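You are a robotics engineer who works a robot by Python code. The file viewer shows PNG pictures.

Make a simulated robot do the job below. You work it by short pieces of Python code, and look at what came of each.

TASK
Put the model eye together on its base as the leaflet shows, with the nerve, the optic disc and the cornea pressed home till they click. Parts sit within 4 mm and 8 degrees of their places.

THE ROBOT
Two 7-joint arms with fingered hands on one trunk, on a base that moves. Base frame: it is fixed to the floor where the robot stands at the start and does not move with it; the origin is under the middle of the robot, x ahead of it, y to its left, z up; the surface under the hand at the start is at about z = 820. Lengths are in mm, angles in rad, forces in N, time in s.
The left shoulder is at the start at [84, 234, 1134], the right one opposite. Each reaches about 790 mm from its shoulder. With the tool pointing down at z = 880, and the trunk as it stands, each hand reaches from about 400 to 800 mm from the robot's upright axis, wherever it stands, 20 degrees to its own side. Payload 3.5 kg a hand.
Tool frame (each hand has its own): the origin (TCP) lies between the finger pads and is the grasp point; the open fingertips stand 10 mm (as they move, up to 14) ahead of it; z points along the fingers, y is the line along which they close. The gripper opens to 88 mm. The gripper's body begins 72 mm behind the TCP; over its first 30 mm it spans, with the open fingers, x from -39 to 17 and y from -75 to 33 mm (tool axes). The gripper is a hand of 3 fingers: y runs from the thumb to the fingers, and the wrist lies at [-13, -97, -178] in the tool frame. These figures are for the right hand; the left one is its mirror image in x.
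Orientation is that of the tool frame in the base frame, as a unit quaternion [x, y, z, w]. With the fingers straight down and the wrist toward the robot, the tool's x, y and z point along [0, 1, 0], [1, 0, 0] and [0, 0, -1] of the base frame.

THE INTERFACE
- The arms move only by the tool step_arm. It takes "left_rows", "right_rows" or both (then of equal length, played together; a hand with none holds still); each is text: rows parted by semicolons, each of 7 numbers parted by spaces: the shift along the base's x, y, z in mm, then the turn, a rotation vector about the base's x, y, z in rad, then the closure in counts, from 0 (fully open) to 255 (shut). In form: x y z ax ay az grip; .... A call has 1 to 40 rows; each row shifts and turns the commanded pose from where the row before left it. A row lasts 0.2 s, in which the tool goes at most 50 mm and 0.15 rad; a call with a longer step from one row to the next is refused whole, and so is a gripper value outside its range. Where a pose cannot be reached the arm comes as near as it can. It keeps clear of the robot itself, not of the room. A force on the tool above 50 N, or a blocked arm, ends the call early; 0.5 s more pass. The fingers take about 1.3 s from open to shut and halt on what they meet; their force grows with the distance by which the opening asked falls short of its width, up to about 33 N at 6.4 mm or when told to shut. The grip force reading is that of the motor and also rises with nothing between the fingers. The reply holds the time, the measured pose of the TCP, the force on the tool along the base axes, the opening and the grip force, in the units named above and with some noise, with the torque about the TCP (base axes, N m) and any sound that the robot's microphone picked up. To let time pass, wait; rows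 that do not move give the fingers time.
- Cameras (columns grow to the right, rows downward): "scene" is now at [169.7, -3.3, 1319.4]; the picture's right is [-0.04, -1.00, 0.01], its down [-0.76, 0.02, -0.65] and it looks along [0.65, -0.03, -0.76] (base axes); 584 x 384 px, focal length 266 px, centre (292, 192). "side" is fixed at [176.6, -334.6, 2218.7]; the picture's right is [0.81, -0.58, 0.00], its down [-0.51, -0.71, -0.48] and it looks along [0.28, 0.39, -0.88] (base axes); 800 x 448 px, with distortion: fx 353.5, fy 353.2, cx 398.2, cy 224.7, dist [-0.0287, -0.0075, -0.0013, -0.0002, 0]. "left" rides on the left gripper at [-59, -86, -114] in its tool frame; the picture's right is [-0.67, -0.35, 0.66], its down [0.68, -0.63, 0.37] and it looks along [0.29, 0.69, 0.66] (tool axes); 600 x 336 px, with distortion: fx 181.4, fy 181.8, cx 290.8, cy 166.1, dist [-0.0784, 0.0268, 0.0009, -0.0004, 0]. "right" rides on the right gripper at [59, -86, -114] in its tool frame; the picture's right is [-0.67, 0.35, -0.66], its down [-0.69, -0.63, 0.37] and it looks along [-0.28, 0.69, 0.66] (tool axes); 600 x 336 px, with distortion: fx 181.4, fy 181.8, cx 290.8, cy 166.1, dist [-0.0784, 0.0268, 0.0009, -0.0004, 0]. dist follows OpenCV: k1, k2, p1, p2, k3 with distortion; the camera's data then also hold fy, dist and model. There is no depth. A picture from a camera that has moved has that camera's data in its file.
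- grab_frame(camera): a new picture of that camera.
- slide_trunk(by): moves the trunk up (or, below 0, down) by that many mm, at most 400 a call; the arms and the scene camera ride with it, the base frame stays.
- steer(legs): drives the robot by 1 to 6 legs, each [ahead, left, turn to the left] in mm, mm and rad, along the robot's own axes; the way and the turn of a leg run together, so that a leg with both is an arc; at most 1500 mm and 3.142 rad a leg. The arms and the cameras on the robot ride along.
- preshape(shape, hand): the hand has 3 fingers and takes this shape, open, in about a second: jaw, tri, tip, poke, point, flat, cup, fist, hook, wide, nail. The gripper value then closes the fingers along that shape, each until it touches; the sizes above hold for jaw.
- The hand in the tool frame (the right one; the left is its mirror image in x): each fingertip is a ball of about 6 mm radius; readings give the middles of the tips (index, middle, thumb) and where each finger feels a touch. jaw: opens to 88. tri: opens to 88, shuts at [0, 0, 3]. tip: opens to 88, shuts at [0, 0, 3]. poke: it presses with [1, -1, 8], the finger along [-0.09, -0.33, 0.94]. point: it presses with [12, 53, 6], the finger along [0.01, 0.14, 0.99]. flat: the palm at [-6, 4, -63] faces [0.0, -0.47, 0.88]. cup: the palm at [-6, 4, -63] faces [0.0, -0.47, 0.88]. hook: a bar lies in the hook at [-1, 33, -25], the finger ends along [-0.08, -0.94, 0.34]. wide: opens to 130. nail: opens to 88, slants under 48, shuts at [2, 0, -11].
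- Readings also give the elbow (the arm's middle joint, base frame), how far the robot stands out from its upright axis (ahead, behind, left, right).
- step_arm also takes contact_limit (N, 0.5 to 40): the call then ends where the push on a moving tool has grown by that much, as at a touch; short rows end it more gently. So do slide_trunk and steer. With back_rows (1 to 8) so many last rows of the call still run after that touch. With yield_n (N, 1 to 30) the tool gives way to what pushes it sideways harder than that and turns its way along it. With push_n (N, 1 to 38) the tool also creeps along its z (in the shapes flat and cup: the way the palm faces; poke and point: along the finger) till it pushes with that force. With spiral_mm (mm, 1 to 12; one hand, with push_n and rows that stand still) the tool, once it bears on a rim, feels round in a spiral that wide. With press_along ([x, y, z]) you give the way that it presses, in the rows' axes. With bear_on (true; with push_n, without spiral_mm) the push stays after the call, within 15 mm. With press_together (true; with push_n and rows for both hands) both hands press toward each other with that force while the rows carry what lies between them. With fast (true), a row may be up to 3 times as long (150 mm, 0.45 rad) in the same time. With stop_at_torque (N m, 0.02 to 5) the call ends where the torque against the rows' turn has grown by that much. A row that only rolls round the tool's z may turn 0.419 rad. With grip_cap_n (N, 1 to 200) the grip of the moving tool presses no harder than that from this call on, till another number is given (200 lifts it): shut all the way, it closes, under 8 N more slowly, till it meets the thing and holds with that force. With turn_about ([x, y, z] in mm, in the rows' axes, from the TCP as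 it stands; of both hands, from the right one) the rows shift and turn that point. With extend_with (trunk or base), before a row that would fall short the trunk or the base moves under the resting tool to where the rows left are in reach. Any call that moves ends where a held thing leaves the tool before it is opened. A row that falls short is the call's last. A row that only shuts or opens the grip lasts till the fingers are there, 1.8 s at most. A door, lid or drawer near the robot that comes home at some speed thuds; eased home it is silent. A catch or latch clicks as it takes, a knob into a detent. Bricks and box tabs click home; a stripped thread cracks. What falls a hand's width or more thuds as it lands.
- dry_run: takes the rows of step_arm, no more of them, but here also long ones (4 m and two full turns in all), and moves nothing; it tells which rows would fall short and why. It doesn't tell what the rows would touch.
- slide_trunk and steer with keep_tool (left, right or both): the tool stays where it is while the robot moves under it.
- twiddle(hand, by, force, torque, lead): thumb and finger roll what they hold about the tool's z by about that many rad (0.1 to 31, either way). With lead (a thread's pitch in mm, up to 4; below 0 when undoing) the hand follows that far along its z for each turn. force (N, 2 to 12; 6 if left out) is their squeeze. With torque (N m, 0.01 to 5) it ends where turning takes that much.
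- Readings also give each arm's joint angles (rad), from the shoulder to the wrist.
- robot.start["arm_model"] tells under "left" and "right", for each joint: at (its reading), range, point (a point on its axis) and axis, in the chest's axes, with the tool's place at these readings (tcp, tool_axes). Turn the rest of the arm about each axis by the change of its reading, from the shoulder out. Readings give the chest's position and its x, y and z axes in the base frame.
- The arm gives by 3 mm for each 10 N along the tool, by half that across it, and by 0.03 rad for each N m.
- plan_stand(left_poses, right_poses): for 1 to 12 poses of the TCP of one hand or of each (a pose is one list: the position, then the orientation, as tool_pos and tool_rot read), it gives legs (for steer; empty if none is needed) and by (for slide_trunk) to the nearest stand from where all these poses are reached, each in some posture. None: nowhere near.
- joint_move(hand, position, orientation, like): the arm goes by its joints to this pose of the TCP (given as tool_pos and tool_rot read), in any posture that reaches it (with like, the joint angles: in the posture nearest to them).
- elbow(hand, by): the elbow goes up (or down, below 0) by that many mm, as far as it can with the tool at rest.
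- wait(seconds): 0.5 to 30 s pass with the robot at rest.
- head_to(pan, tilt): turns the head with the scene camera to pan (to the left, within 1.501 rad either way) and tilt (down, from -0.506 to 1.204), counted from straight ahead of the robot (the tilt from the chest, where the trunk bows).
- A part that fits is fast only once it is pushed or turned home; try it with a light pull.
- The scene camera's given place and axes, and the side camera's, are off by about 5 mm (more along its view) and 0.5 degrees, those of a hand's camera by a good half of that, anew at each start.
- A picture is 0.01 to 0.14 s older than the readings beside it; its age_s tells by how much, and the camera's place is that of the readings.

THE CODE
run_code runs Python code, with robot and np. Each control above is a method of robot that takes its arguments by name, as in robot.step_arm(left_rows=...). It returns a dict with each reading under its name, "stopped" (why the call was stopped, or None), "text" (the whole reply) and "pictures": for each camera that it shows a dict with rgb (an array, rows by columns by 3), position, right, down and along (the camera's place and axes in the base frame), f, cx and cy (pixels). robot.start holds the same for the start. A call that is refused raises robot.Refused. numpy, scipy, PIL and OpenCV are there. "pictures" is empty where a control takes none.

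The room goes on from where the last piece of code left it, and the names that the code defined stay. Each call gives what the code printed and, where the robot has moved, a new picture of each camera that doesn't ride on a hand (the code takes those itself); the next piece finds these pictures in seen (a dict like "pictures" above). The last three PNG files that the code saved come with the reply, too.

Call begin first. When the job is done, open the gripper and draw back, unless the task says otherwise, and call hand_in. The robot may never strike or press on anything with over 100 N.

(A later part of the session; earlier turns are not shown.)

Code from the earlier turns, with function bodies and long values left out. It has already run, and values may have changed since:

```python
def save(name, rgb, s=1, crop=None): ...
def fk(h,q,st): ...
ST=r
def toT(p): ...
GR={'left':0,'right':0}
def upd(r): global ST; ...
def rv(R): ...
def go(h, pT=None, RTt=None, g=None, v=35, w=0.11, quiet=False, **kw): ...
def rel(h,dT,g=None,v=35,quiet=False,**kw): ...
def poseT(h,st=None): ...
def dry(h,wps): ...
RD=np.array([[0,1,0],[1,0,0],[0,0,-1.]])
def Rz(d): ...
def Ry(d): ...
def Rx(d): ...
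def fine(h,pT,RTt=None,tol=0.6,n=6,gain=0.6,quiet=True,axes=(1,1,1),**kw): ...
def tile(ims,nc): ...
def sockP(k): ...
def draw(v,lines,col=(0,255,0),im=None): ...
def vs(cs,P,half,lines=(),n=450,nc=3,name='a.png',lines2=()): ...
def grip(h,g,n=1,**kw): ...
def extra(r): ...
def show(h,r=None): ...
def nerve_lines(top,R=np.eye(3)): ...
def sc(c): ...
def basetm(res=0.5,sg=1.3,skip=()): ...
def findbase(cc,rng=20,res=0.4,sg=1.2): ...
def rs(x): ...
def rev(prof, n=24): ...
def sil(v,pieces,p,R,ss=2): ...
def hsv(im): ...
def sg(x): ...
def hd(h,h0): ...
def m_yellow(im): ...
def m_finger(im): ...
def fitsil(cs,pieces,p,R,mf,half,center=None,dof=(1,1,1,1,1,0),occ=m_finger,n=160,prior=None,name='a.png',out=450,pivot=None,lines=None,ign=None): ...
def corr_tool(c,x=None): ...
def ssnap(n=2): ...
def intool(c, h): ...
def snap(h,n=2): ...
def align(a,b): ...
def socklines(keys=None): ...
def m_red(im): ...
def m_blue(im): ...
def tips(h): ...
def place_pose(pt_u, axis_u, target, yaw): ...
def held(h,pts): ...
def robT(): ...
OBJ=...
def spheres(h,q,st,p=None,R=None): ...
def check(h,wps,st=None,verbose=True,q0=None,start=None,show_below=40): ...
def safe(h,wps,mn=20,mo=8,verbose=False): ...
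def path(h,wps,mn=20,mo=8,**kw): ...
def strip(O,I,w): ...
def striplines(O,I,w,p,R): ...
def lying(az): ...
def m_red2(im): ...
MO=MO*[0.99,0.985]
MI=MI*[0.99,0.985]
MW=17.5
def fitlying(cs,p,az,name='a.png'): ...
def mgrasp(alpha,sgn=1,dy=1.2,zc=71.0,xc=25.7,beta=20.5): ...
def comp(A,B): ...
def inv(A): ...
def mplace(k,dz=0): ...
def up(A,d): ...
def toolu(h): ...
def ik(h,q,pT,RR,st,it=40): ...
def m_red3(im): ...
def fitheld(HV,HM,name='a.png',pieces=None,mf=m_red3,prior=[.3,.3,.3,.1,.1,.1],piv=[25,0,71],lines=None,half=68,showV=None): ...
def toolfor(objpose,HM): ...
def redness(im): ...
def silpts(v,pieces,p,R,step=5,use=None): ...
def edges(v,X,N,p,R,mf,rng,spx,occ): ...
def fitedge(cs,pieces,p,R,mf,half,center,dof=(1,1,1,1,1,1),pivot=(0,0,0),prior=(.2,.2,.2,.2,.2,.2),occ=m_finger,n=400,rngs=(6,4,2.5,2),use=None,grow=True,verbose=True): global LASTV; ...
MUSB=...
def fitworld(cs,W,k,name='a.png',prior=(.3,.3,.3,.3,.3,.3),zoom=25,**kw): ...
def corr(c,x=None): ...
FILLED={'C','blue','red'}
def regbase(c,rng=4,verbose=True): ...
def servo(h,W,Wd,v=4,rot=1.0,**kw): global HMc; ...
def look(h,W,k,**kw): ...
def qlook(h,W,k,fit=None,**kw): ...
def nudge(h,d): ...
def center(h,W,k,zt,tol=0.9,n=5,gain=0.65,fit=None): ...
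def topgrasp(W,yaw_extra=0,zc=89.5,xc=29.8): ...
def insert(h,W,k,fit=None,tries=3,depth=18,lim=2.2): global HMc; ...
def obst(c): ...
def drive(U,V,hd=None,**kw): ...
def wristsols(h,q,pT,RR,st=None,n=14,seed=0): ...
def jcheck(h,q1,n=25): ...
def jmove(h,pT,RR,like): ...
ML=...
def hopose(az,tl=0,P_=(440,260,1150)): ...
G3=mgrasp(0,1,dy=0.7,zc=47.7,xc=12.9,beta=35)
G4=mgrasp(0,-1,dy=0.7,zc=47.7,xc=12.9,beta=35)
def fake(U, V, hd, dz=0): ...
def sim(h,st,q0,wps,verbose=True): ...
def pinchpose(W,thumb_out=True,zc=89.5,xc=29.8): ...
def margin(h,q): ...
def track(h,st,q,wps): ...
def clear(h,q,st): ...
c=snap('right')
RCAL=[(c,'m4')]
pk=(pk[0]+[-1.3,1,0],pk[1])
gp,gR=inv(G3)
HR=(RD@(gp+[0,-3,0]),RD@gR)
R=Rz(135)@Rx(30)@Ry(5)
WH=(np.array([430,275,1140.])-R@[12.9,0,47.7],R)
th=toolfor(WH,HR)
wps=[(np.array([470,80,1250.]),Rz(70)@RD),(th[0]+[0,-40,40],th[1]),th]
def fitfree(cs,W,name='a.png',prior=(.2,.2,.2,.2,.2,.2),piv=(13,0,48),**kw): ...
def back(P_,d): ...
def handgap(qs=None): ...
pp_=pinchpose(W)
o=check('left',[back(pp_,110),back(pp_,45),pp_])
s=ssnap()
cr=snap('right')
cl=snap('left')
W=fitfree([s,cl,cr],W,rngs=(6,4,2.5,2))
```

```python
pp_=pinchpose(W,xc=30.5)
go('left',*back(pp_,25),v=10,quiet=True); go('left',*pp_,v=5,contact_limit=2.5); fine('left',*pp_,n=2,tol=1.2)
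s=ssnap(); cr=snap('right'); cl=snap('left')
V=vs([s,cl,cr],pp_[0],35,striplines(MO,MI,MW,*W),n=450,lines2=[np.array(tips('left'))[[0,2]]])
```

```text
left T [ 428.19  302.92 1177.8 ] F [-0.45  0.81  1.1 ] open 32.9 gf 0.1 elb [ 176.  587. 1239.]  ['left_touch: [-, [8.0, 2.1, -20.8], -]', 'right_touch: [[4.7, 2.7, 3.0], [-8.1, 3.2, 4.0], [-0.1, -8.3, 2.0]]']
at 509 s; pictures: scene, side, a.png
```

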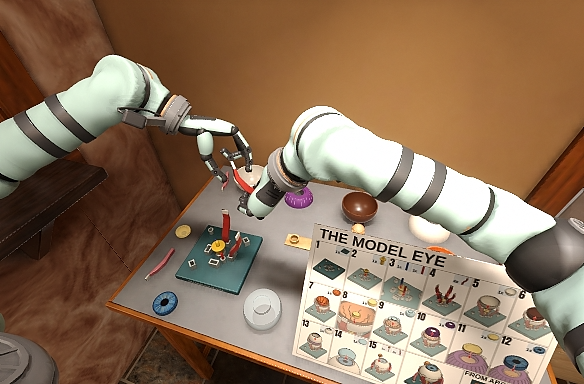

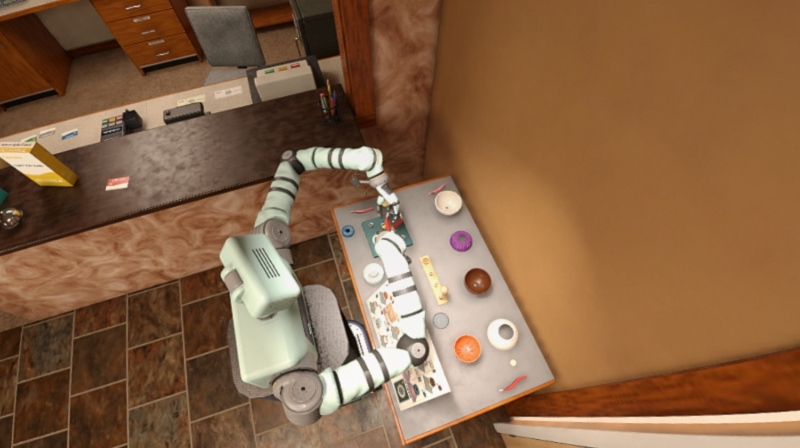

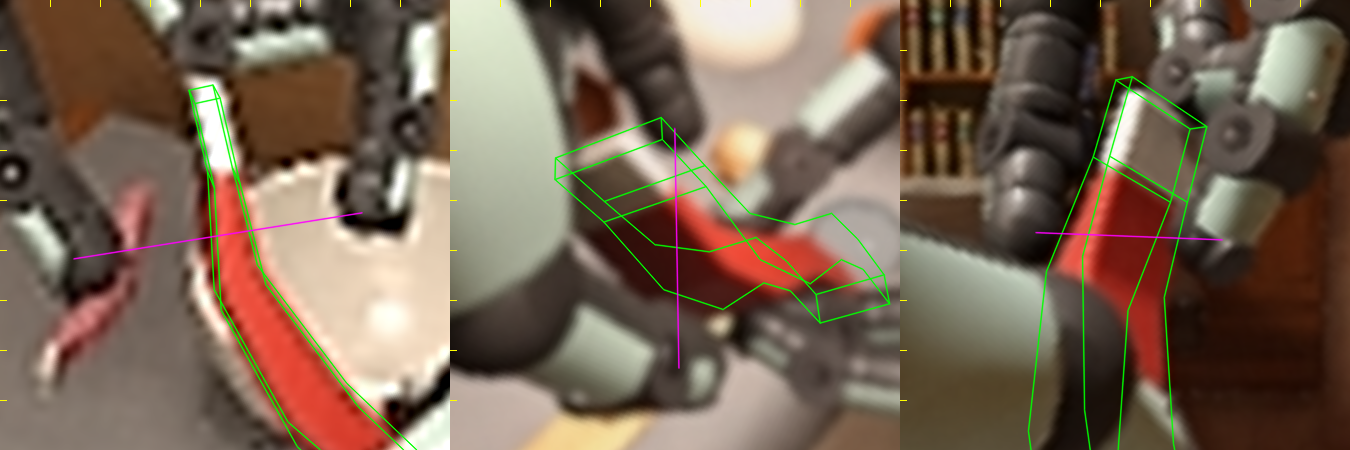

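```python
p,R=poseT('left'); nudge('left',-2.2*R[:,2])
grip('left',255,grip_cap_n=7.5); show('left'); print(ST['left_fingertips'])
d=ST['left_fingertips'][0][1]-ST['left_fingertips'][2][1]
assert 11<d<20 and 'left_touch' in ST['text']
HMc=comp(inv(toolu('left')),W)
grip('right',150,n=2); show('right')
p,R=poseT('right'); go('right',p-R[:,2]*45,R,v=8); 
s=ssnap(); cr=snap('right'); cl=snap('left')
W=fitfree([s,cl,cr],comp(toolu('left'),HMc),rngs=(8,5,3,2),piv=(30,0,90)); HMc=comp(inv(toolu('left')),W); print(ST['left_fingertips'])
```

```text
left T [ 428.79  303.72 1179.9 ] F [ 1.1 -0.2  0.9] open 1.6 gf 7.5 elb [ 176.  589. 1238.]  ['left_mean force: [0.03, 0.06, 0.44]', 'left_touch: [[-0.8, 2.0, 3.8], -, [0.1, -4.9, 3.0]]', 'right_mean force: [-0.12, 0.18, -0.61]', 'right_touch: [[4.1, 1.8, 2.3], [-9.7, 2.8, 2.7], [-0.2, -7.4, 2.0]]']
[[-1.0, 4.6, 3.8], [6.5, -3.3, -43.8], [-0.4, -8.9, 2.0]]
right T [ 425.32  274.45 1138.3 ] F [ 0.32 -0.01 -0.2 ] open 34.6 gf 0.0 elb [ 355. -130. 1205.]  ['left_mean force: [0.22, 0.06, -0.13]', 'left_touch: [[-1.7, 2.6, 4.1], -, [0.1, -4.5, 3.5]]', 'right_mean force: [-0.07, 0.26, -0.17]']
right T [ 398.3   245.13 1161.1 ] F [-0.12  1.11  0.  ] open 34.6 gf 0.1 elb [ 361. -158. 1225.]  ['left_touch: [[-0.7, 2.1, 4.2], -, [0.0, -4.7, 3.1]]']
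edge fit: n [59, 51, 45] median px 0.32 grow [ 0.79 -1.76  0.04]
shift of pinch point [-0.44  0.55 -0.6 ] turn [-2.72 -5.13 -0.14]
[[-1.0, 4.6, 3.8], [6.8, -2.4, -49.1], [-0.4, -8.9, 2.0]]
at 515 s; pictures: scene, side, a.png
```

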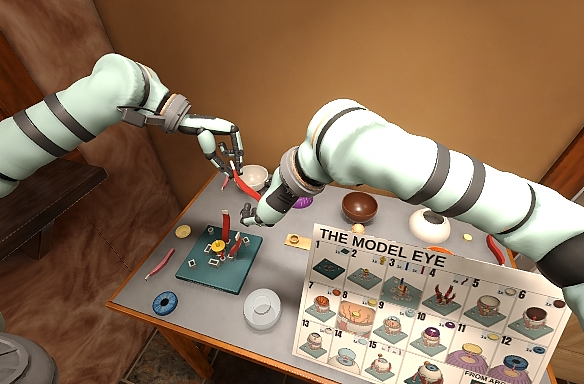

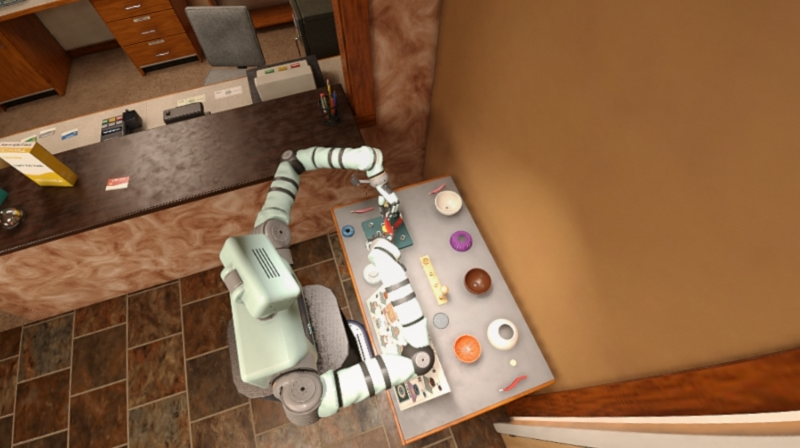

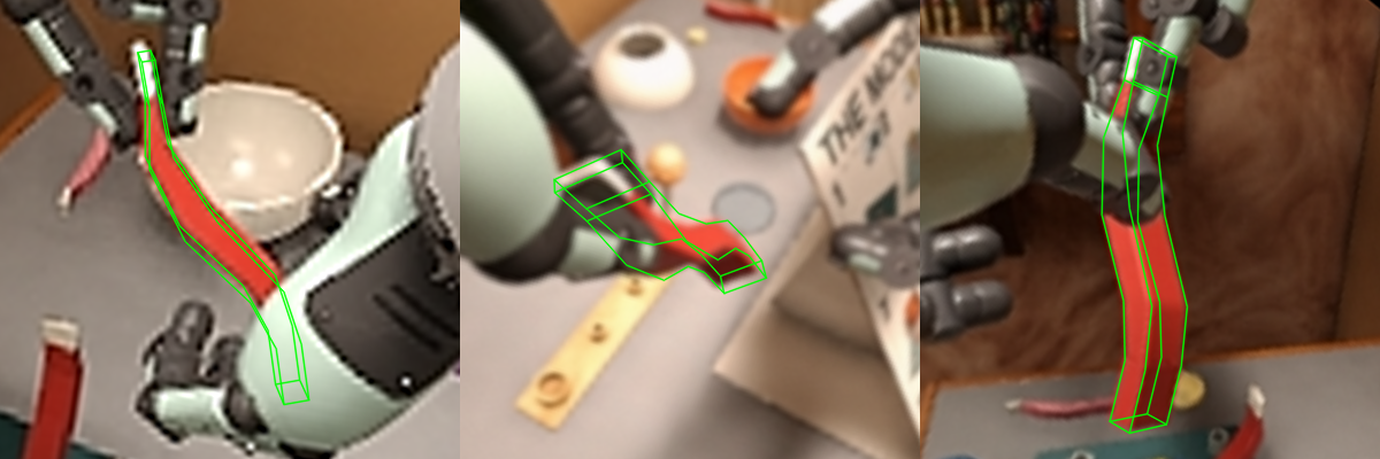

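```python
p,R=poseT('right')
path('right',[(p+[0,-60,50],R),(np.array([470,60,1250.]),Rz(60)@RD)])
tw=toolfor(mplace('W',36),HMc)
wps=[(np.array([430,430,1130.]),Rz(-60)@RD),up(tw,80),tw]; check('left',wps)
path('left',wps,v=18,w=0.07); fine('left',*tw,n=1,tol=1.5)
upd(robot.head_to(pan=0.2,tilt=0.6))
W=look('left',comp(toolu('left'),HMc),'W',rngs=(9,6,4,2.5,2))
```

```text
right T [ 467.41   60.95 1249.6 ] F [ 0.02 -1.14  0.3 ] open 34.6 gf 0.0 elb [ 320. -285. 1359.]  ['left_touch: [[-1.4, 2.2, 4.1], -, [0.3, -5.5, 3.8]]']
[ 430.  430. 1130.] ik 0.000 {} elb [ 120.  607. 1257.] q [ 0.48  1.56 -0.23  1.84  2.44 -1.45 -0.25]
[ 455.  483. 1052.] ik 0.000 {} elb [ 184.  579. 1193.] q [ 0.67  1.26 -0.41  1.28  2.73 -2.03 -0.73]
[455. 483. 972.] ik 0.002 {} elb [ 183.  567. 1150.] q [ 0.58  1.13 -0.4   1.21  2.57 -1.94 -0.89]
left T [453.84 483.2  973.6 ] F [-0.51 -0.05  0.  ] open 0.2 gf 7.3 elb [ 182.  565. 1150.]  ['left_touch: [[-1.1, 2.1, 4.2], -, [-0.6, -3.5, 2.7]]']
left base seen at [0.5 1.6] [('S', (0.4, 1.8)), ('W', (0.2, 1.2)), ('gl', (1.2, 1.6)), ('oSW', (0.6, 1.6))]
scene base seen at [0.7 0.2] [('S', (0.6, 0.2)), ('gl', (0.8, 1.2)), ('oNE', (1.2, 0.0)), ('oSW', (0.4, 0.2))]
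edge fit: n [55, 83] median px 0.19 grow [-0.71 -0.21]
foot vs socket top (out,side,up) [ 0.98  2.42 19.4 ] turn [ 2.58 -0.95 -1.88] | vs predicted [0.63 1.71 1.9 ]
at 530 s; pictures: scene, side, a.png
```

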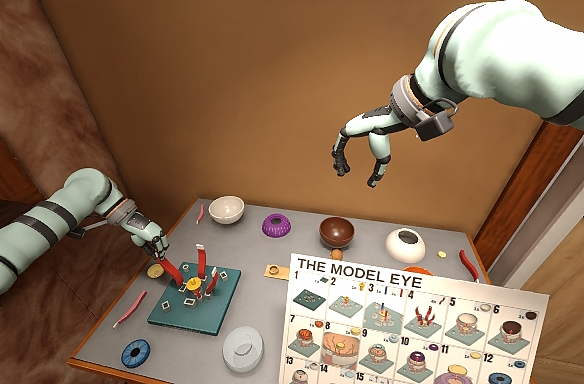

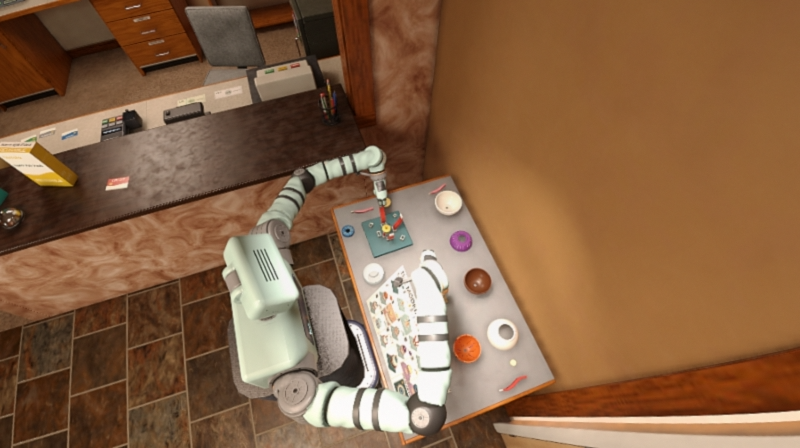

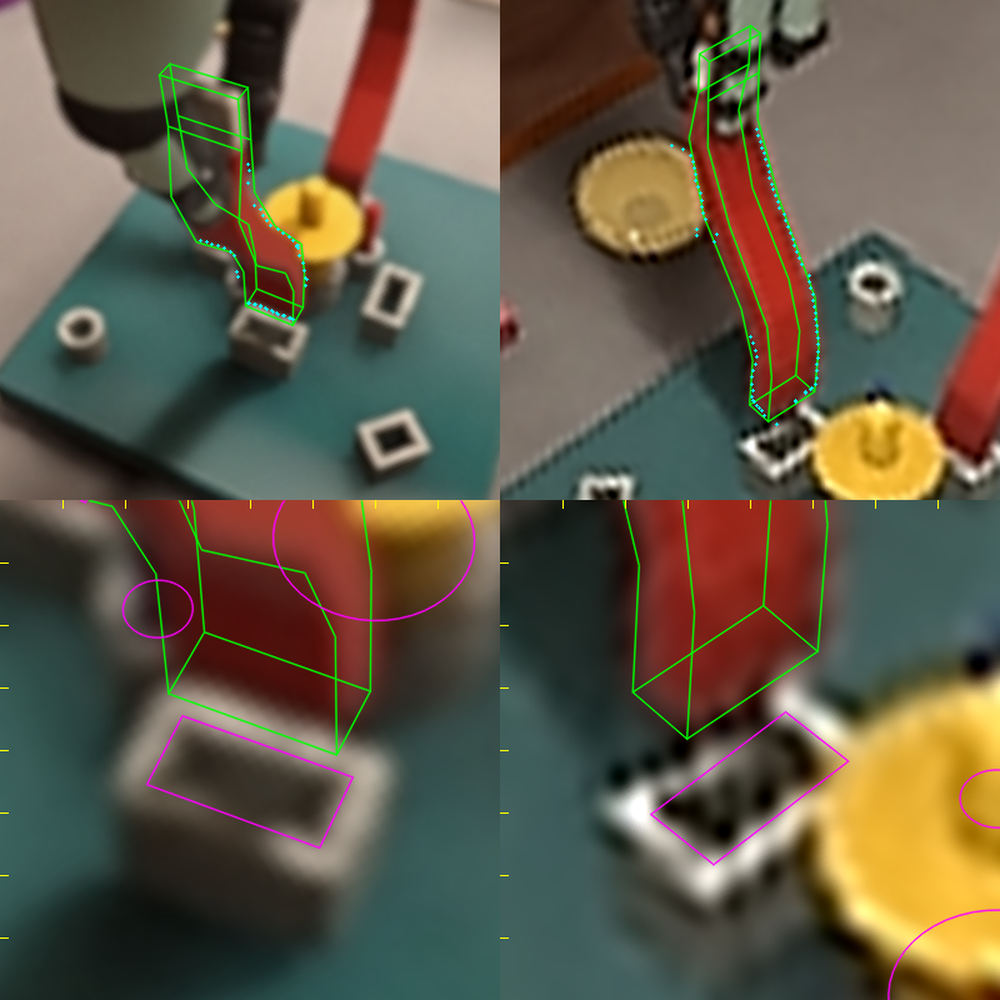

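```python
W=servo('left',W,mplace('W',27))
W=qlook('left',W,'W'); print(np.degrees(rv(mplace('W')[1].T@W[1])))
if np.linalg.norm(rv(mplace('W')[1].T@W[1]))>0.035:
    W=servo('left',W,mplace('W',25)); W=qlook('left',W,'W')
W,ok=insert('left',W,'W'); print(ok)
if ok:
    grip('left',175,n=2); rel('left',[0,0,45],v=8); FILLED.add('W'); OBJ['mW']=[453.5,483,11,957]
    W=look('left',mplace('W',2),'W')
```

```text
left T [452.18 484.58 958.6 ] F [-0.47  0.9  -0.1 ] open 0.2 gf 7.6 elb [ 170.  568. 1142.]  ['left_touch: [[-1.3, 1.4, 4.2], -, [0.0, -2.8, 2.3]]']
  foot [ 0.52 -0.45  7.05] tool [452.18 484.58 958.6 ] F [-0.47  0.9  -0.1 ]
[0.55 2.55 0.5 ]
left T [451.02 480.39 959.5 ] F [1.28 0.27 0.4 ] open 0.2 gf 7.6 elb [ 165.  568. 1146.]  ['left_touch: [[-0.3, 2.3, 4.2], -, [-0.1, -3.8, 3.9]]']
  foot [-0.91 -1.19  6.64] tool [451.02 480.39 959.5 ] F [1.28 0.27 0.4 ]
  foot [-0.16  0.62  1.75] tool [451.5  481.57 955.6 ] F [-0.38 -0.11 -0.3 ]
left T [451.6 481.6 946.9] F [ 0.17 -0.58 -0.8 ] open 0.2 gf 7.7 elb [ 169.  568. 1136.]  ['left_touch: [[-1.4, 2.3, 3.6], -, [-0.2, -4.4, 3.1]]']
left T [452.   480.57 933.6 ] F [-0.18  0.26  2.4 ] open 0.2 gf 7.2 elb [ 171.  561. 1130.] STOP stopped in row 9 (left hand): the force on the tool changed by as much as was asked; the commanded pose now lies on the row's line, as far along as th ['left_touch: [[-1.0, 1.8, 3.8], -, [-0.6, -5.2, 2.6]]']
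depth -20.252547710781982
True
left T [450.96 480.58 978.6 ] F [ 0.15 -0.16 -0.2 ] open 28.6 gf 0.0 elb [ 165.  573. 1154.]  
left base seen at [0.2 1.2] [('S', (0.2, 1.2)), ('gl', (0.8, 1.2)), ('oNE', (-0.0, 1.4)), ('oSW', (0.2, 1.0))]
scene base seen at [0.8 0.2] [('S', (0.8, 0.2)), ('gl', (0.8, 1.2)), ('oNE', (1.2, 0.0)), ('oSW', (0.4, 0.2))]
edge fit: n [27, 73] median px 0.12 grow [ 0.07 -1.11]
foot vs socket top (out,side,up) [  2.69  -1.3  -14.89] turn [-1.38 -0.98  0.96] | vs predicted [ 2.69 -1.3   2.81]
at 541 s; pictures: scene, side, a.png
```

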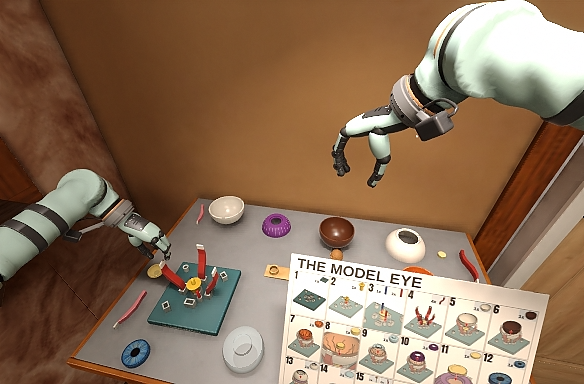

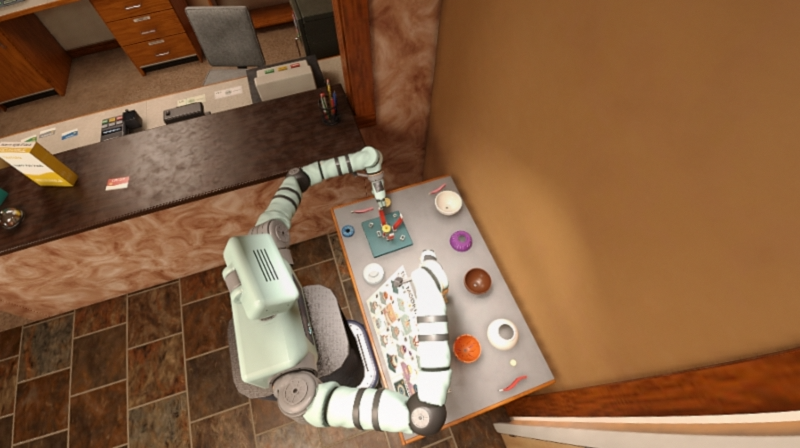

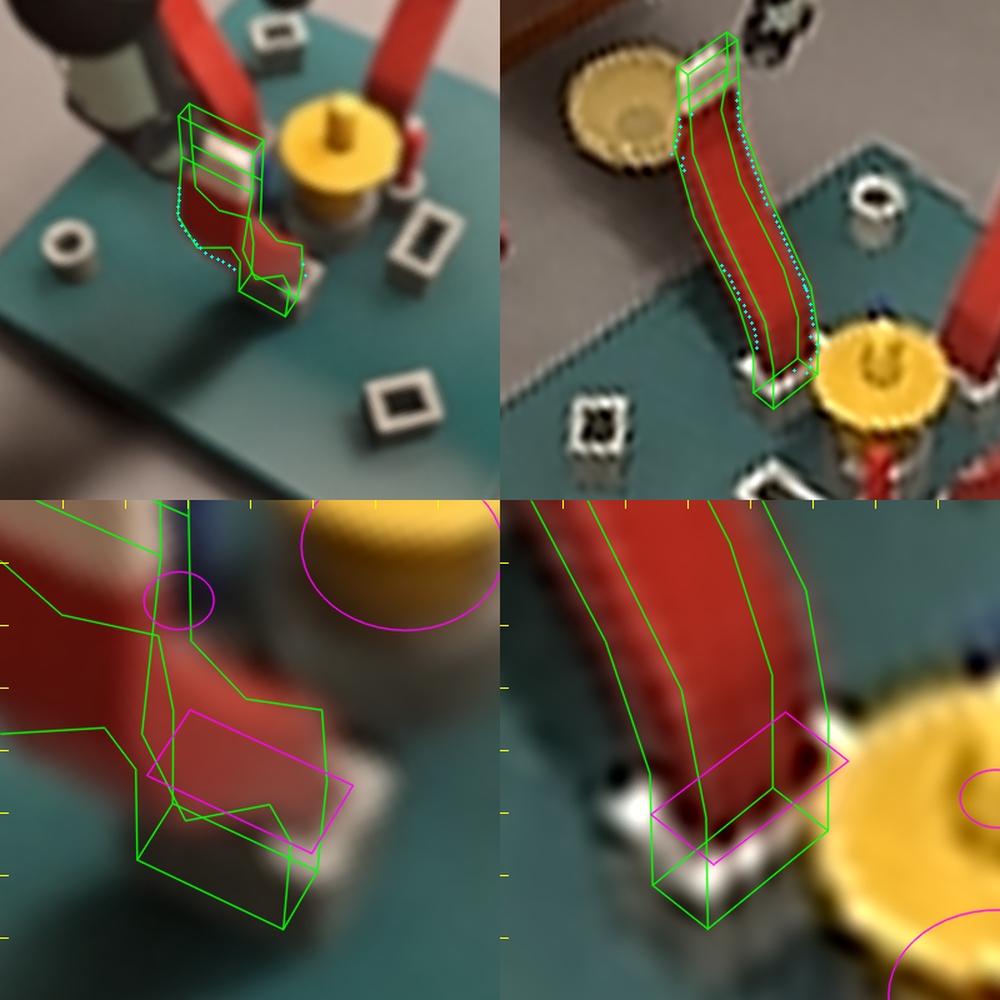

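```python
path('left',[(np.array([440,480,1100.]),Rz(-60)@RD),(np.array([380,460,1270.]),Rz(-10)@RD)])
path('right',[(np.array([480,-140,1290.]),Rz(50)@RD)]); grip('right',170,n=2)
drive(18,-150)
st3=fake(*robT(),-170); print(st3['chest position'])
for h in ('left','right'):
    q,e=ik(h,ST[h+'_joint angles'],poseT(h)[0]+[0,0,-170],poseT(h)[1],st3); print(h,e,clear(h,q,st3),toT(fk(h,q,st3)[2][3]))
pk=comp(ML['m3'],G4)
o=sim('right',st3,q,[(np.array([600,-360,1000.]),Rz(70)@RD),up(pk,60),pk])
```

```text
left T [ 380.82  461.39 1270.  ] F [0.42 0.33 0.8 ] open 28.6 gf 0.0 elb [  60.  606. 1320.]  
right T [ 483.14 -140.19 1287.4 ] F [0.86 0.98 0.3 ] open 34.6 gf 0.1 elb [ 228. -395. 1354.]  
robot [  13.11 -150.1    -0.04]  
[np.float64(11.315142490129404), np.float64(-159.83507462627588), np.float64(1077.3)]
left 3.6999611240520346e-05 75.53712905673896 [  99.88  391.58 1094.31]
right 7.693408961480054e-05 98.08406605874642 [ 256.43 -635.26 1178.3 ]
[ 600. -360. 1000.] ik 0.000 {} elb [ 336. -590. 1103.] q [ 1.52  1.18 -0.9   1.44  2.4  -1.55 -0.16]
[ 705. -313.  892.] ik 0.190 {'door': (10, 'wrist')} elb [ 417. -409. 1080.] q [ 1.71  0.53 -1.19  0.28  2.78 -2.01 -1.19]
[ 705. -313.  832.] ik 0.260 {'door': (10, 'wrist'), 'ftable': (19, 'finger')} elb [ 414. -418. 1053.] q [ 1.62  0.53 -1.16  0.28  2.78 -2.01 -1.27]
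at 549 s; pictures: scene, side
```

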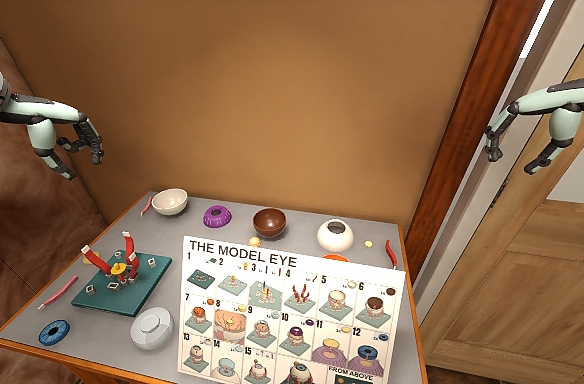

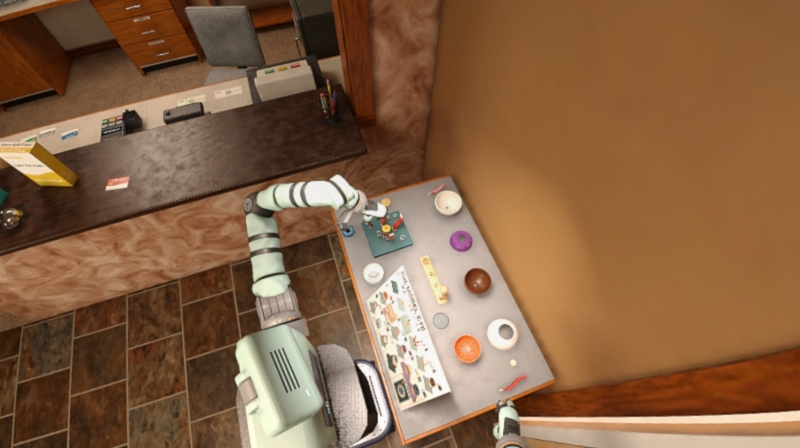

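```python
G4=mgrasp(25,-1,dy=1.7,zc=47.7,xc=12.9,beta=35); pk=comp(ML['m3'],G4)
r=upd(robot.slide_trunk(by=-150)); show('left'); show('right'); print(ST['chest position'])
wps=[(np.array([600,-360,1000.]),Rz(70)@RD),up(pk,60),up(pk,25)]
check('right',wps+[pk]); print(dry('right',wps+[pk])['text'][:200])
```

```text
left T [ 378.25  236.73 1121.9 ] F [ 0.32 -0.01  0.4 ] open 28.6 gf 0.1 elb [  94.  388. 1122.]  
right T [ 480.79 -361.36 1139.8 ] F [ 0.43 -0.39  0.5 ] open 28.4 gf 0.1 elb [ 260. -639. 1184.]  
[7.0, -157.1, 1090.3]
[ 600. -360. 1000.] ik 0.000 {} elb [ 334. -587. 1094.] q [ 1.41  1.13 -0.77  1.45  2.34 -1.62 -0.12]
[ 704. -314.  893.] ik 0.000 {'door': (29, 'wrist')} elb [ 396. -463. 1040.] q [ 1.43  0.62 -0.62  0.67  2.26 -1.77 -1.37]
[ 704. -314.  858.] ik 0.002 {'door': (29, 'wrist'), 'ftable': (26, 'finger')} elb [ 395. -458. 1026.] q [ 1.39  0.59 -0.62  0.62  2.23 -1.72 -1.46]
[ 704. -314.  833.] ik 0.001 {'door': (29, 'wrist'), 'ftable': (1, 'finger')} elb [ 394. -450. 1018.] q [ 1.38  0.55 -0.61  0.56  2.21 -1.69 -1.53]
every row is in reach
right fingertips at the last pose, as now bent (base frame): [[582.0, -482.0, 826.0], [594.0, -480.0, 832.0], [592.0, -522.0, 828.0]]
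at 552 s; pictures: scene, side
```

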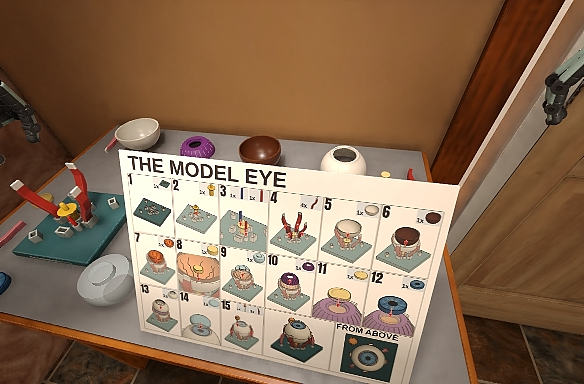

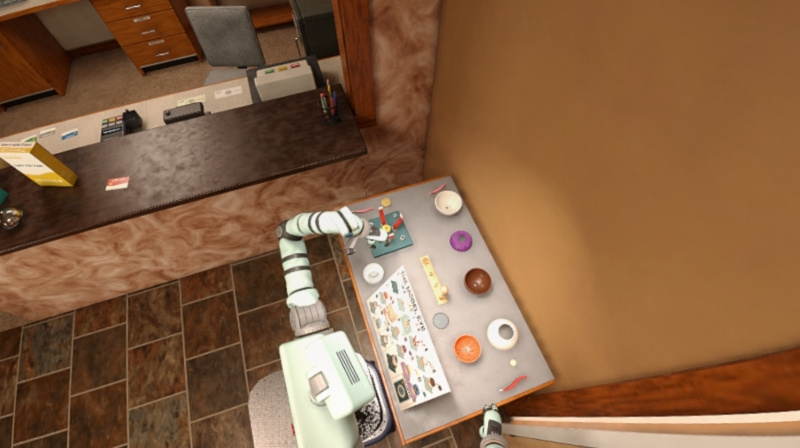

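```python
path('right',wps,v=25); fine('right',*up(pk,25),n=2,tol=1)
c=snap('right'); RCAL.append((c,'m3'))
W_=fitedge([c],MUSB,*ML['m3'],redness,68,ML['m3'][0]+ML['m3'][1]@[16,0,55],dof=(1,1,0,0,0,1),pivot=[15,0,55],use=range(6),prior=[.05]*6)
d=W_[0]+W_[1]@[12.9,0,47.7]-(ML['m3'][0]+ML['m3'][1]@[12.9,0,47.7]); print(d)
vs([c],pk[0],70,striplines(MO,MI,MW,*ML['m3']),n=450)
assert np.linalg.norm(d)<6
pk=(pk[0]+d*0.4,pk[1])
go('right',*pk,v=5,contact_limit=3)
if ST['stopped']: rel('right',[0,0,0.7],quiet=True)
grip('right',255,grip_cap_n=10); show('right'); print(ST['right_fingertips'])
rel('right',[0,0,15],v=4)
```

```text
right T [ 703.49 -314.05  858.6 ] F [-0.66  0.12  0.1 ] open 28.4 gf 0.0 elb [ 396. -455. 1026.]  
edge fit: n [82] median px 0.19 grow [0.07]
[-0.68  1.97  0.  ]
right T [ 703.18 -313.    832.4 ] F [ 0.12 -0.07  0.2 ] open 28.4 gf 0.0 elb [ 393. -446. 1018.]  
right T [ 703.58 -313.3   832.5 ] F [0.51 0.05 0.8 ] open 5.9 gf 9.9 elb [ 397. -446. 1020.]  ['left_mean force: [-0.08, -0.05, 0.24]', 'right_mean force: [-0.06, 0.07, 0.07]', 'right_touch: [[5.8, 5.7, 4.2], [-9.7, 5.3, 2.7], [-0.1, -4.7, 2.9]]']
[[4.9, 9.4, 2.6], [-9.7, 9.0, 3.3], [0.2, -9.0, 2.3]]
right T [ 703.56 -312.16  847.1 ] F [ 0.36  0.21 -0.2 ] open 5.5 gf 9.7 elb [ 395. -453. 1024.]  ['right_touch: [[5.3, 5.7, 2.9], [-9.7, 5.2, 2.5], [0.1, -5.5, 3.1]]']
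at 563 s; pictures: scene, side, a.png
```

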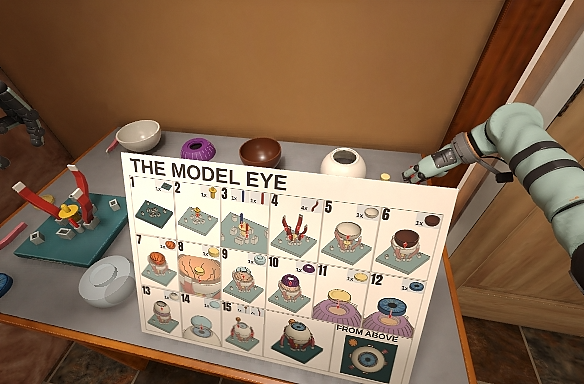

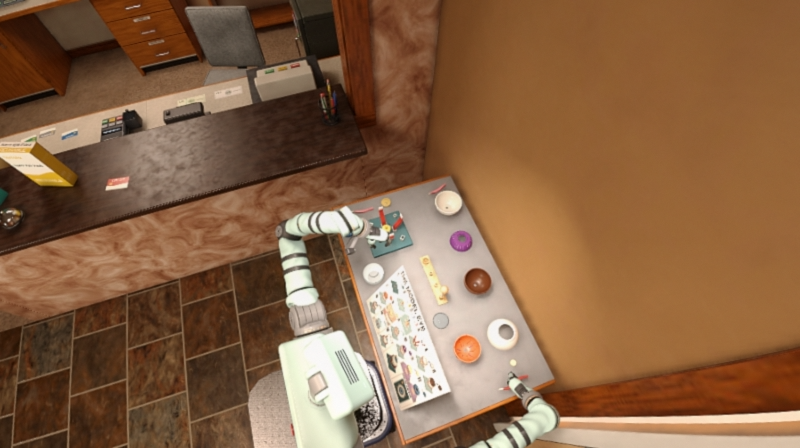

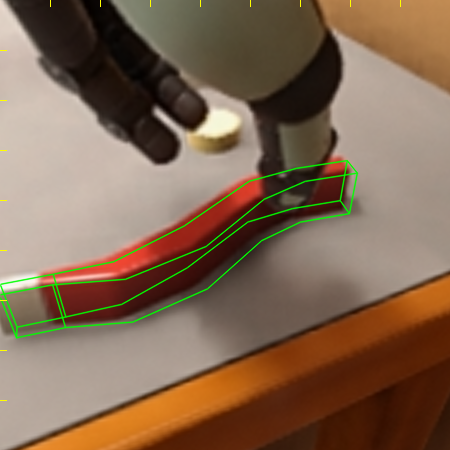

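```python
gp,gR=inv(G4); HR=(RD@gp,RD@gR)
path('right',[up(pk,70),(np.array([600,-360,1000.]),Rz(70)@RD),(np.array([500,-360,1150.]),Rz(50)@RD)],v=25,w=0.08)
upd(robot.slide_trunk(by=150)); drive(18,70); show('left'); show('right')
qh=np.array(ST['right_joint angles']); qL=np.array(ST['left_joint angles'])
for az in (150,170,190):
  for tl in (45,60):
    for P_ in ((430,260,1130),):
        R=Rz(az)@Rx(tl); W_=(np.array(P_,float)-R@[12.9,0,47.7],R)
        qr,er,m6=track('right',ST,qh,[(np.array([470,80,1250.]),Rz(40)@RD),toolfor(W_,HR)]); pp_=pinchpose(W_)
        ql,el,m6l=track('left',ST,qL,[(pp_[0]-60*pp_[1][:,2],pp_[1]),pp_])
        A_=spheres('left',ql,ST); B_=spheres('right',qr,ST)
        print(az,tl,round(max(er,el),3),'R',qr,round(m6,2),round(clear('right',qr,ST)),'L',ql,round(m6l,2),round(clear('left',ql,ST)),min((round(np.linalg.norm(a-b)-ra-rb),na,nb) for a,ra,na in A_ for b,rb,nb in B_))
```

```text
right T [ 502.26 -359.94 1149.5 ] F [-0.32  0.74 -0.3 ] open 4.5 gf 10.1 elb [ 278. -624. 1184.]  ['right_touch: [[5.3, 4.7, 2.5], [-9.0, 4.3, 4.2], [-0.6, -6.0, 3.3]]']
robot [22.86 70.73  0.47]  ['right_touch: [[6.2, 5.4, 3.1], [-8.8, 4.9, 2.0], [0.4, -6.6, 3.7]]']
left T [ 384.26  461.05 1270.6 ] F [-0.32  0.01  0.7 ] open 28.6 gf 0.0 elb [  62.  605. 1317.]  ['right_touch: [[6.2, 5.4, 3.1], [-8.8, 4.9, 2.0], [0.4, -6.6, 3.7]]']
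right T [ 507.43 -134.19 1299.1 ] F [-0.07 -0.12  0.7 ] open 5.2 gf 10.5 elb [ 265. -383. 1336.]  ['right_touch: [[6.2, 5.4, 3.1], [-8.8, 4.9, 2.0], [0.4, -6.6, 3.7]]']
150 45 0.32 R [ 1.94  0.14 -1.52  1.73  1.36 -1.93  2.84] 1.48 95 L [-0.56  2.14  0.55  2.08  2.82 -0.58  0.1 ] 0.58 145 (19, 'finger', 'finger')
150 60 0.002 R [ 2.07  0.09 -1.54  1.56  1.61 -1.82  2.55] 1.53 96 L [ 0.51  1.15 -0.2   1.75  2.61 -1.41  0.63] 1.26 73 (10, 'finger', 'finger')
170 45 0.001 R [ 1.69  0.29 -1.38  1.87  0.99 -1.63  2.35] 1.43 97 L [-0.9   2.09  0.83  2.07  2.77 -0.43  0.2 ] 0.43 140 (10, 'finger', 'finger')
170 60 0.001 R [ 1.87  0.23 -1.42  1.73  1.29 -1.64  2.18] 1.49 99 L [ 0.27  1.53 -0.24  2.08  2.49 -0.68  0.53] 0.68 115 (10, 'finger', 'finger')
190 45 0.002 R [ 1.46  0.39 -1.2   1.88  0.87 -1.23  1.73] 1.23 88 L [ 0.43  1.81 -0.35  2.43  1.39 -0.6   1.82] 0.6 138 (10, 'finger', 'finger')
190 60 0.0 R [ 1.66  0.33 -1.28  1.79  1.13 -1.37  1.66] 1.37 95 L [-0.02  1.28  0.14  2.38  1.53 -0.79  1.54] 0.79 56 (10, 'finger', 'finger')
at 574 s; pictures: scene, side
```

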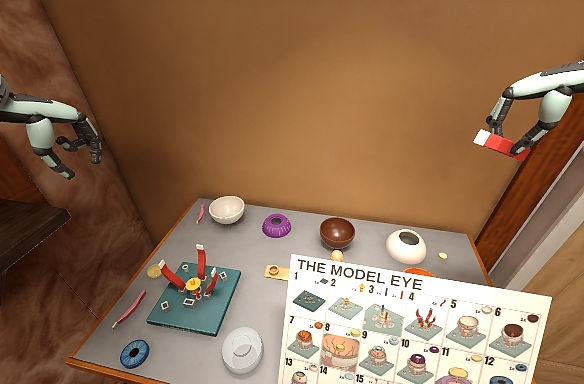

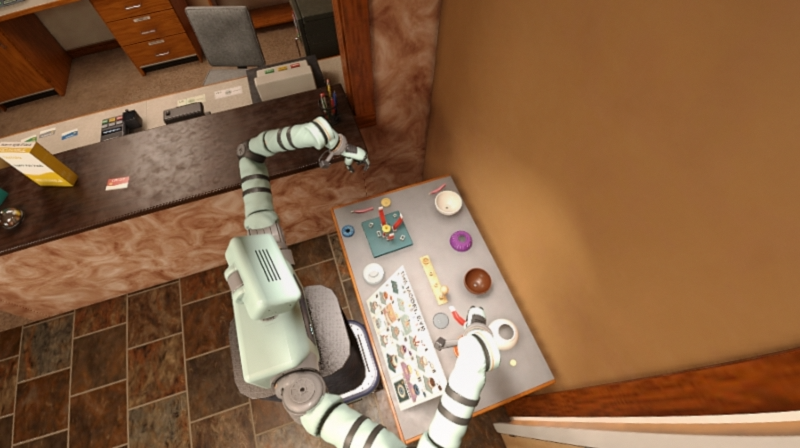

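```python
R=Rz(157)@Rx(58); WH=(np.array([445,260,1135.])-R@[12.9,0,47.7],R)
th=toolfor(WH,HR); pp_=pinchpose(WH)
grip('left',175,n=2)
wps=[(np.array([470,80,1250.]),Rz(40)@RD),(th[0]+[0,-40,40],th[1]),th]; print(dry('right',wps)['text'][:60])
path('right',wps,v=25,w=0.08)
path('left',[(np.array([450,400,1240.]),Rz(-25)@Rx(-35)@RD),back(pp_,55)],v=25,w=0.08); print(handgap())
upd(robot.head_to(pan=0.3,tilt=0.7))
s=ssnap(); cr=snap('right'); cl=snap('left')
W=fitfree([s,cr,cl],comp(toolu('right'),HR),rngs=(8,5,3,2))
```

```text
every row is in reach
right fingertips at the last pose, as 
right T [ 445.46  258.07 1136.3 ] F [-0.11 -0.34  1.1 ] open 4.5 gf 10.1 elb [ 338.  -57. 1349.]  ['right_touch: [[4.6, 4.3, 2.5], [-9.1, 5.5, 4.4], [0.9, -5.0, 2.9]]']
[ 450.  400. 1240.] ik 0.127 {} elb [ 103.  580. 1367.] q [-1.01  2.05  1.18  1.67  2.82 -1.14  0.26]
[ 463.  345. 1188.] ik 0.345 {} elb [ 106.  580. 1364.] q [-1.01  2.06  1.02  1.89  2.82 -0.71  0.3 ]
Traceback (most recent call last):
  File "code107", line 7, in <module>
    path('left',[(np.array([450,400,1240.]),Rz(-25)@Rx(-35)@RD),back(pp_,55)],v=25,w=0.08); print(handgap())
    ~~~~^^^^^^^^^^^^^^^^^^^^^^^^^^^^^^^^^^^^^^^^^^^^^^^^^^^^^^^^^^^^^^^^^^^^^^^^^^^^^^^^^^
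  File "code58", line 42, in path
    assert safe(h,wps,mn,mo),'unsafe'
           ~~~~^^^^^^^^^^^^^
AssertionError: unsafe
at 581 s; pictures: scene, side
```

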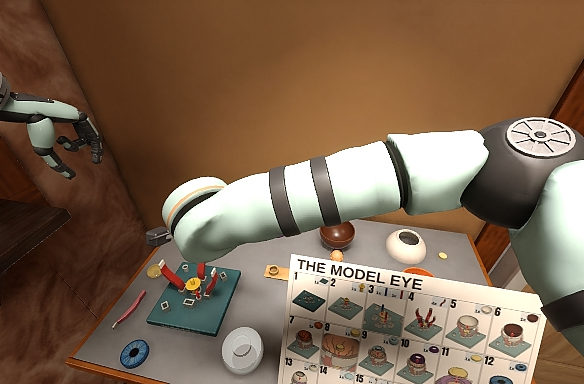

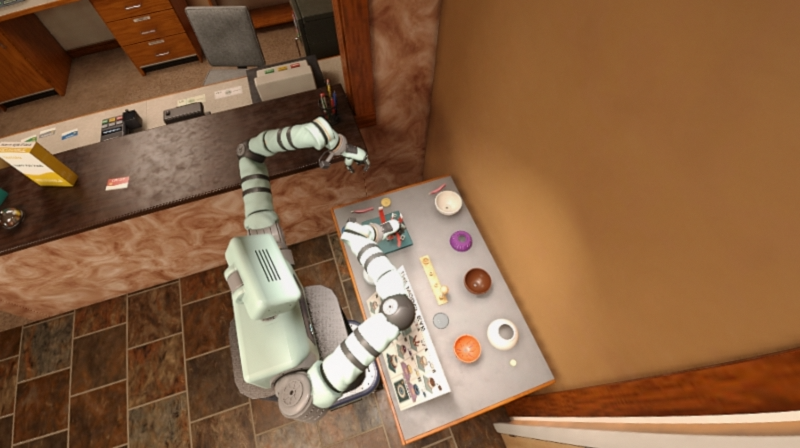

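```python
print(ST['left_joint angles'])
for via in [[(np.array([430,420,1200.]),Rz(-30)@Rx(-10)@RD)],[(np.array([430,420,1200.]),Rz(-45)@Rx(-10)@RD),(np.array([450,370,1200.]),Rz(-40)@Rx(-40)@RD)],[]]:
    wps=via+[back(pp_,55),pp_]; check('left',wps); print(dry('left',wps)['text'][:150].split('\n')[0])
```

```text
[-0.122, 1.754, 0.766, 2.009, 2.283, -1.682, 0.887]
[ 430.  420. 1200.] ik 0.001 {} elb [  86.  575. 1388.] q [-0.24  2.07  0.35  1.84  2.66 -1.03  0.01]
[ 463.  345. 1188.] ik 0.413 {} elb [  80.  590. 1357.] q [-0.66  1.96  0.74  2.    2.71 -0.68  0.42]
[ 445.  302. 1158.] ik 0.406 {} elb [  93.  582. 1368.] q [-0.66  2.04  0.63  2.12  2.71 -0.46  0.31]
every row is in reach
[ 430.  420. 1200.] ik 0.001 {} elb [ 107.  576. 1373.] q [-0.9   2.08  1.02  1.68  2.81 -1.24 -0.23]
[ 450.  370. 1200.] ik 0.332 {} elb [ 112.  574. 1375.] q [-0.9   2.1   0.99  1.8   2.81 -1.02  0.11]
[ 463.  345. 1188.] ik 0.359 {} elb [  99.  582. 1365.] q [-0.9   2.04  0.91  1.92  2.81 -0.68  0.31]
[ 445.  302. 1158.] ik 0.344 {} elb [ 112.  576. 1371.] q [-0.9   2.09  0.85  2.04  2.81 -0.53  0.24]
every row is in reach
[ 463.  345. 1188.] ik 0.407 {} elb [  79.  590. 1358.] q [-0.62  1.96  0.72  1.96  2.82 -0.78  0.38]
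[ 445.  302. 1158.] ik 0.430 {} elb [  91.  582. 1371.] q [-0.62  2.03  0.72  2.05  2.82 -0.71  0.39]
every row is in reach
at 581 s; pictures: scene, side
```

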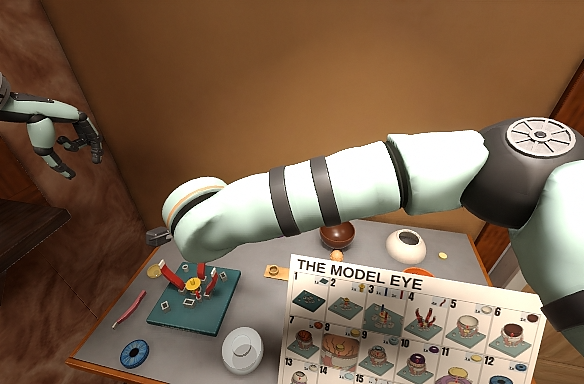

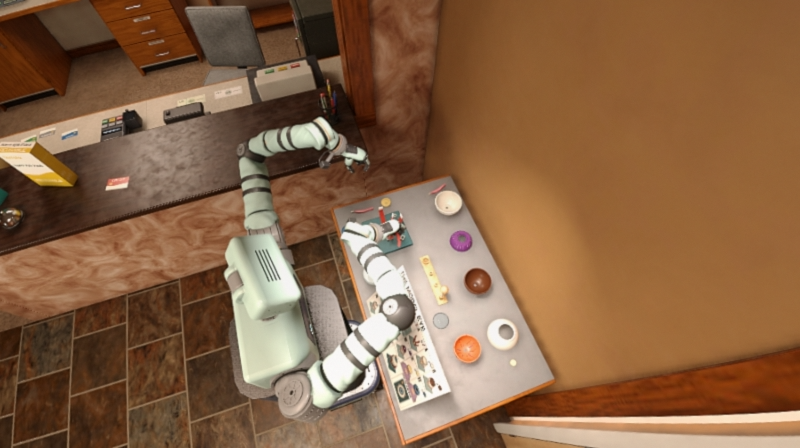

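```python
r=upd(robot.elbow(hand='left',by=-60)); show('left'); print(ST['left_joint angles'])
wps=[(np.array([440,400,1200.]),Rz(-30)@Rx(-25)@RD),back(pp_,55),pp_]; check('left',wps); print(dry('left',wps)['text'][:150].split('\n')[0])
```

```text
left T [ 383.78  458.09 1270.1 ] F [ 0.25 -0.14  0.8 ] open 28.6 gf 0.0 elb [ 104.  603. 1260.]  ['right_touch: [[5.1, 5.2, 3.5], [-9.0, 4.0, 4.0], [1.3, -5.1, 2.8]]']
[0.398, 1.548, 0.45, 2.032, 2.34, -2.056, 1.108]
[ 440.  400. 1200.] ik 0.000 {} elb [ 178.  582. 1180.] q [ 0.61  1.22  0.12  1.76  2.46 -1.96  0.81]
[ 463.  345. 1188.] ik 0.000 {} elb [ 190.  554. 1120.] q [ 0.55  1.    0.1   1.67  2.5  -1.72  0.95]
[ 445.  302. 1158.] ik 0.000 {} elb [ 178.  544. 1090.] q [ 0.46  0.92  0.09  1.85  2.35 -1.62  0.98]
every row is in reach
at 582 s; pictures: scene, side
```

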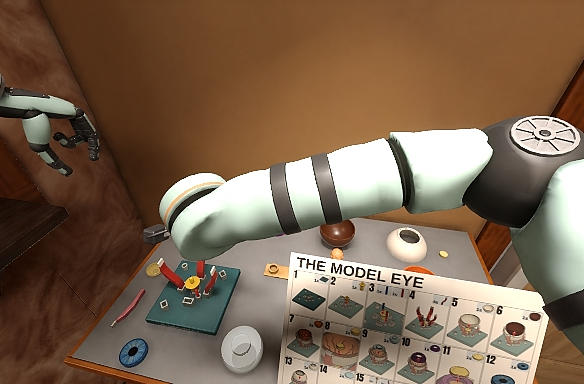

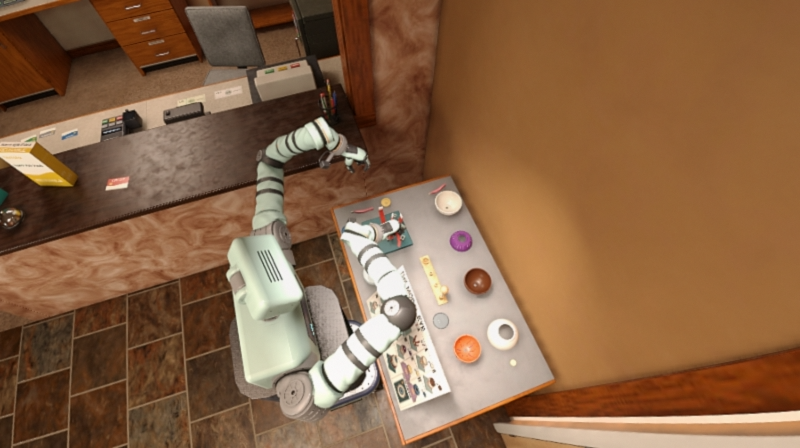

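```python
o=check('left',wps,verbose=False); print([handgap(x[2]) for x in o])
path('left',wps[:2],v=20,w=0.08); print(handgap()); upd(robot.wait(seconds=0.5))
cr=snap('right'); cl=snap('left')
W=fitfree([cr,cl],comp(toolu('right'),HR),rngs=(6,4,3,2),prior=(.4,.4,.4,.3,.3,.3))
```

```text
[(np.float64(104.95250814399478), 'finger', 'knuckle'), (np.float64(57.13968253131847), 'finger', 'finger'), (np.float64(9.252668048633211), 'finger', 'finger')]
left T [ 462.48  345.12 1187.9 ] F [ 0.12 -0.07 -0.2 ] open 28.6 gf 0.1 elb [ 191.  550. 1123.]  ['right_touch: [[5.2, 4.8, 3.2], [-9.2, 5.3, 3.1], [0.8, -5.4, 2.6]]']
(np.float64(57.63671363076912), 'finger', 'finger')
edge fit: n [76, 50] median px 0.23 grow [-0.61 -1.33]
shift of pinch point [-1.78  2.89  5.27] turn [0.4  0.62 0.03]
at 587 s; pictures: scene, side, a.png
```

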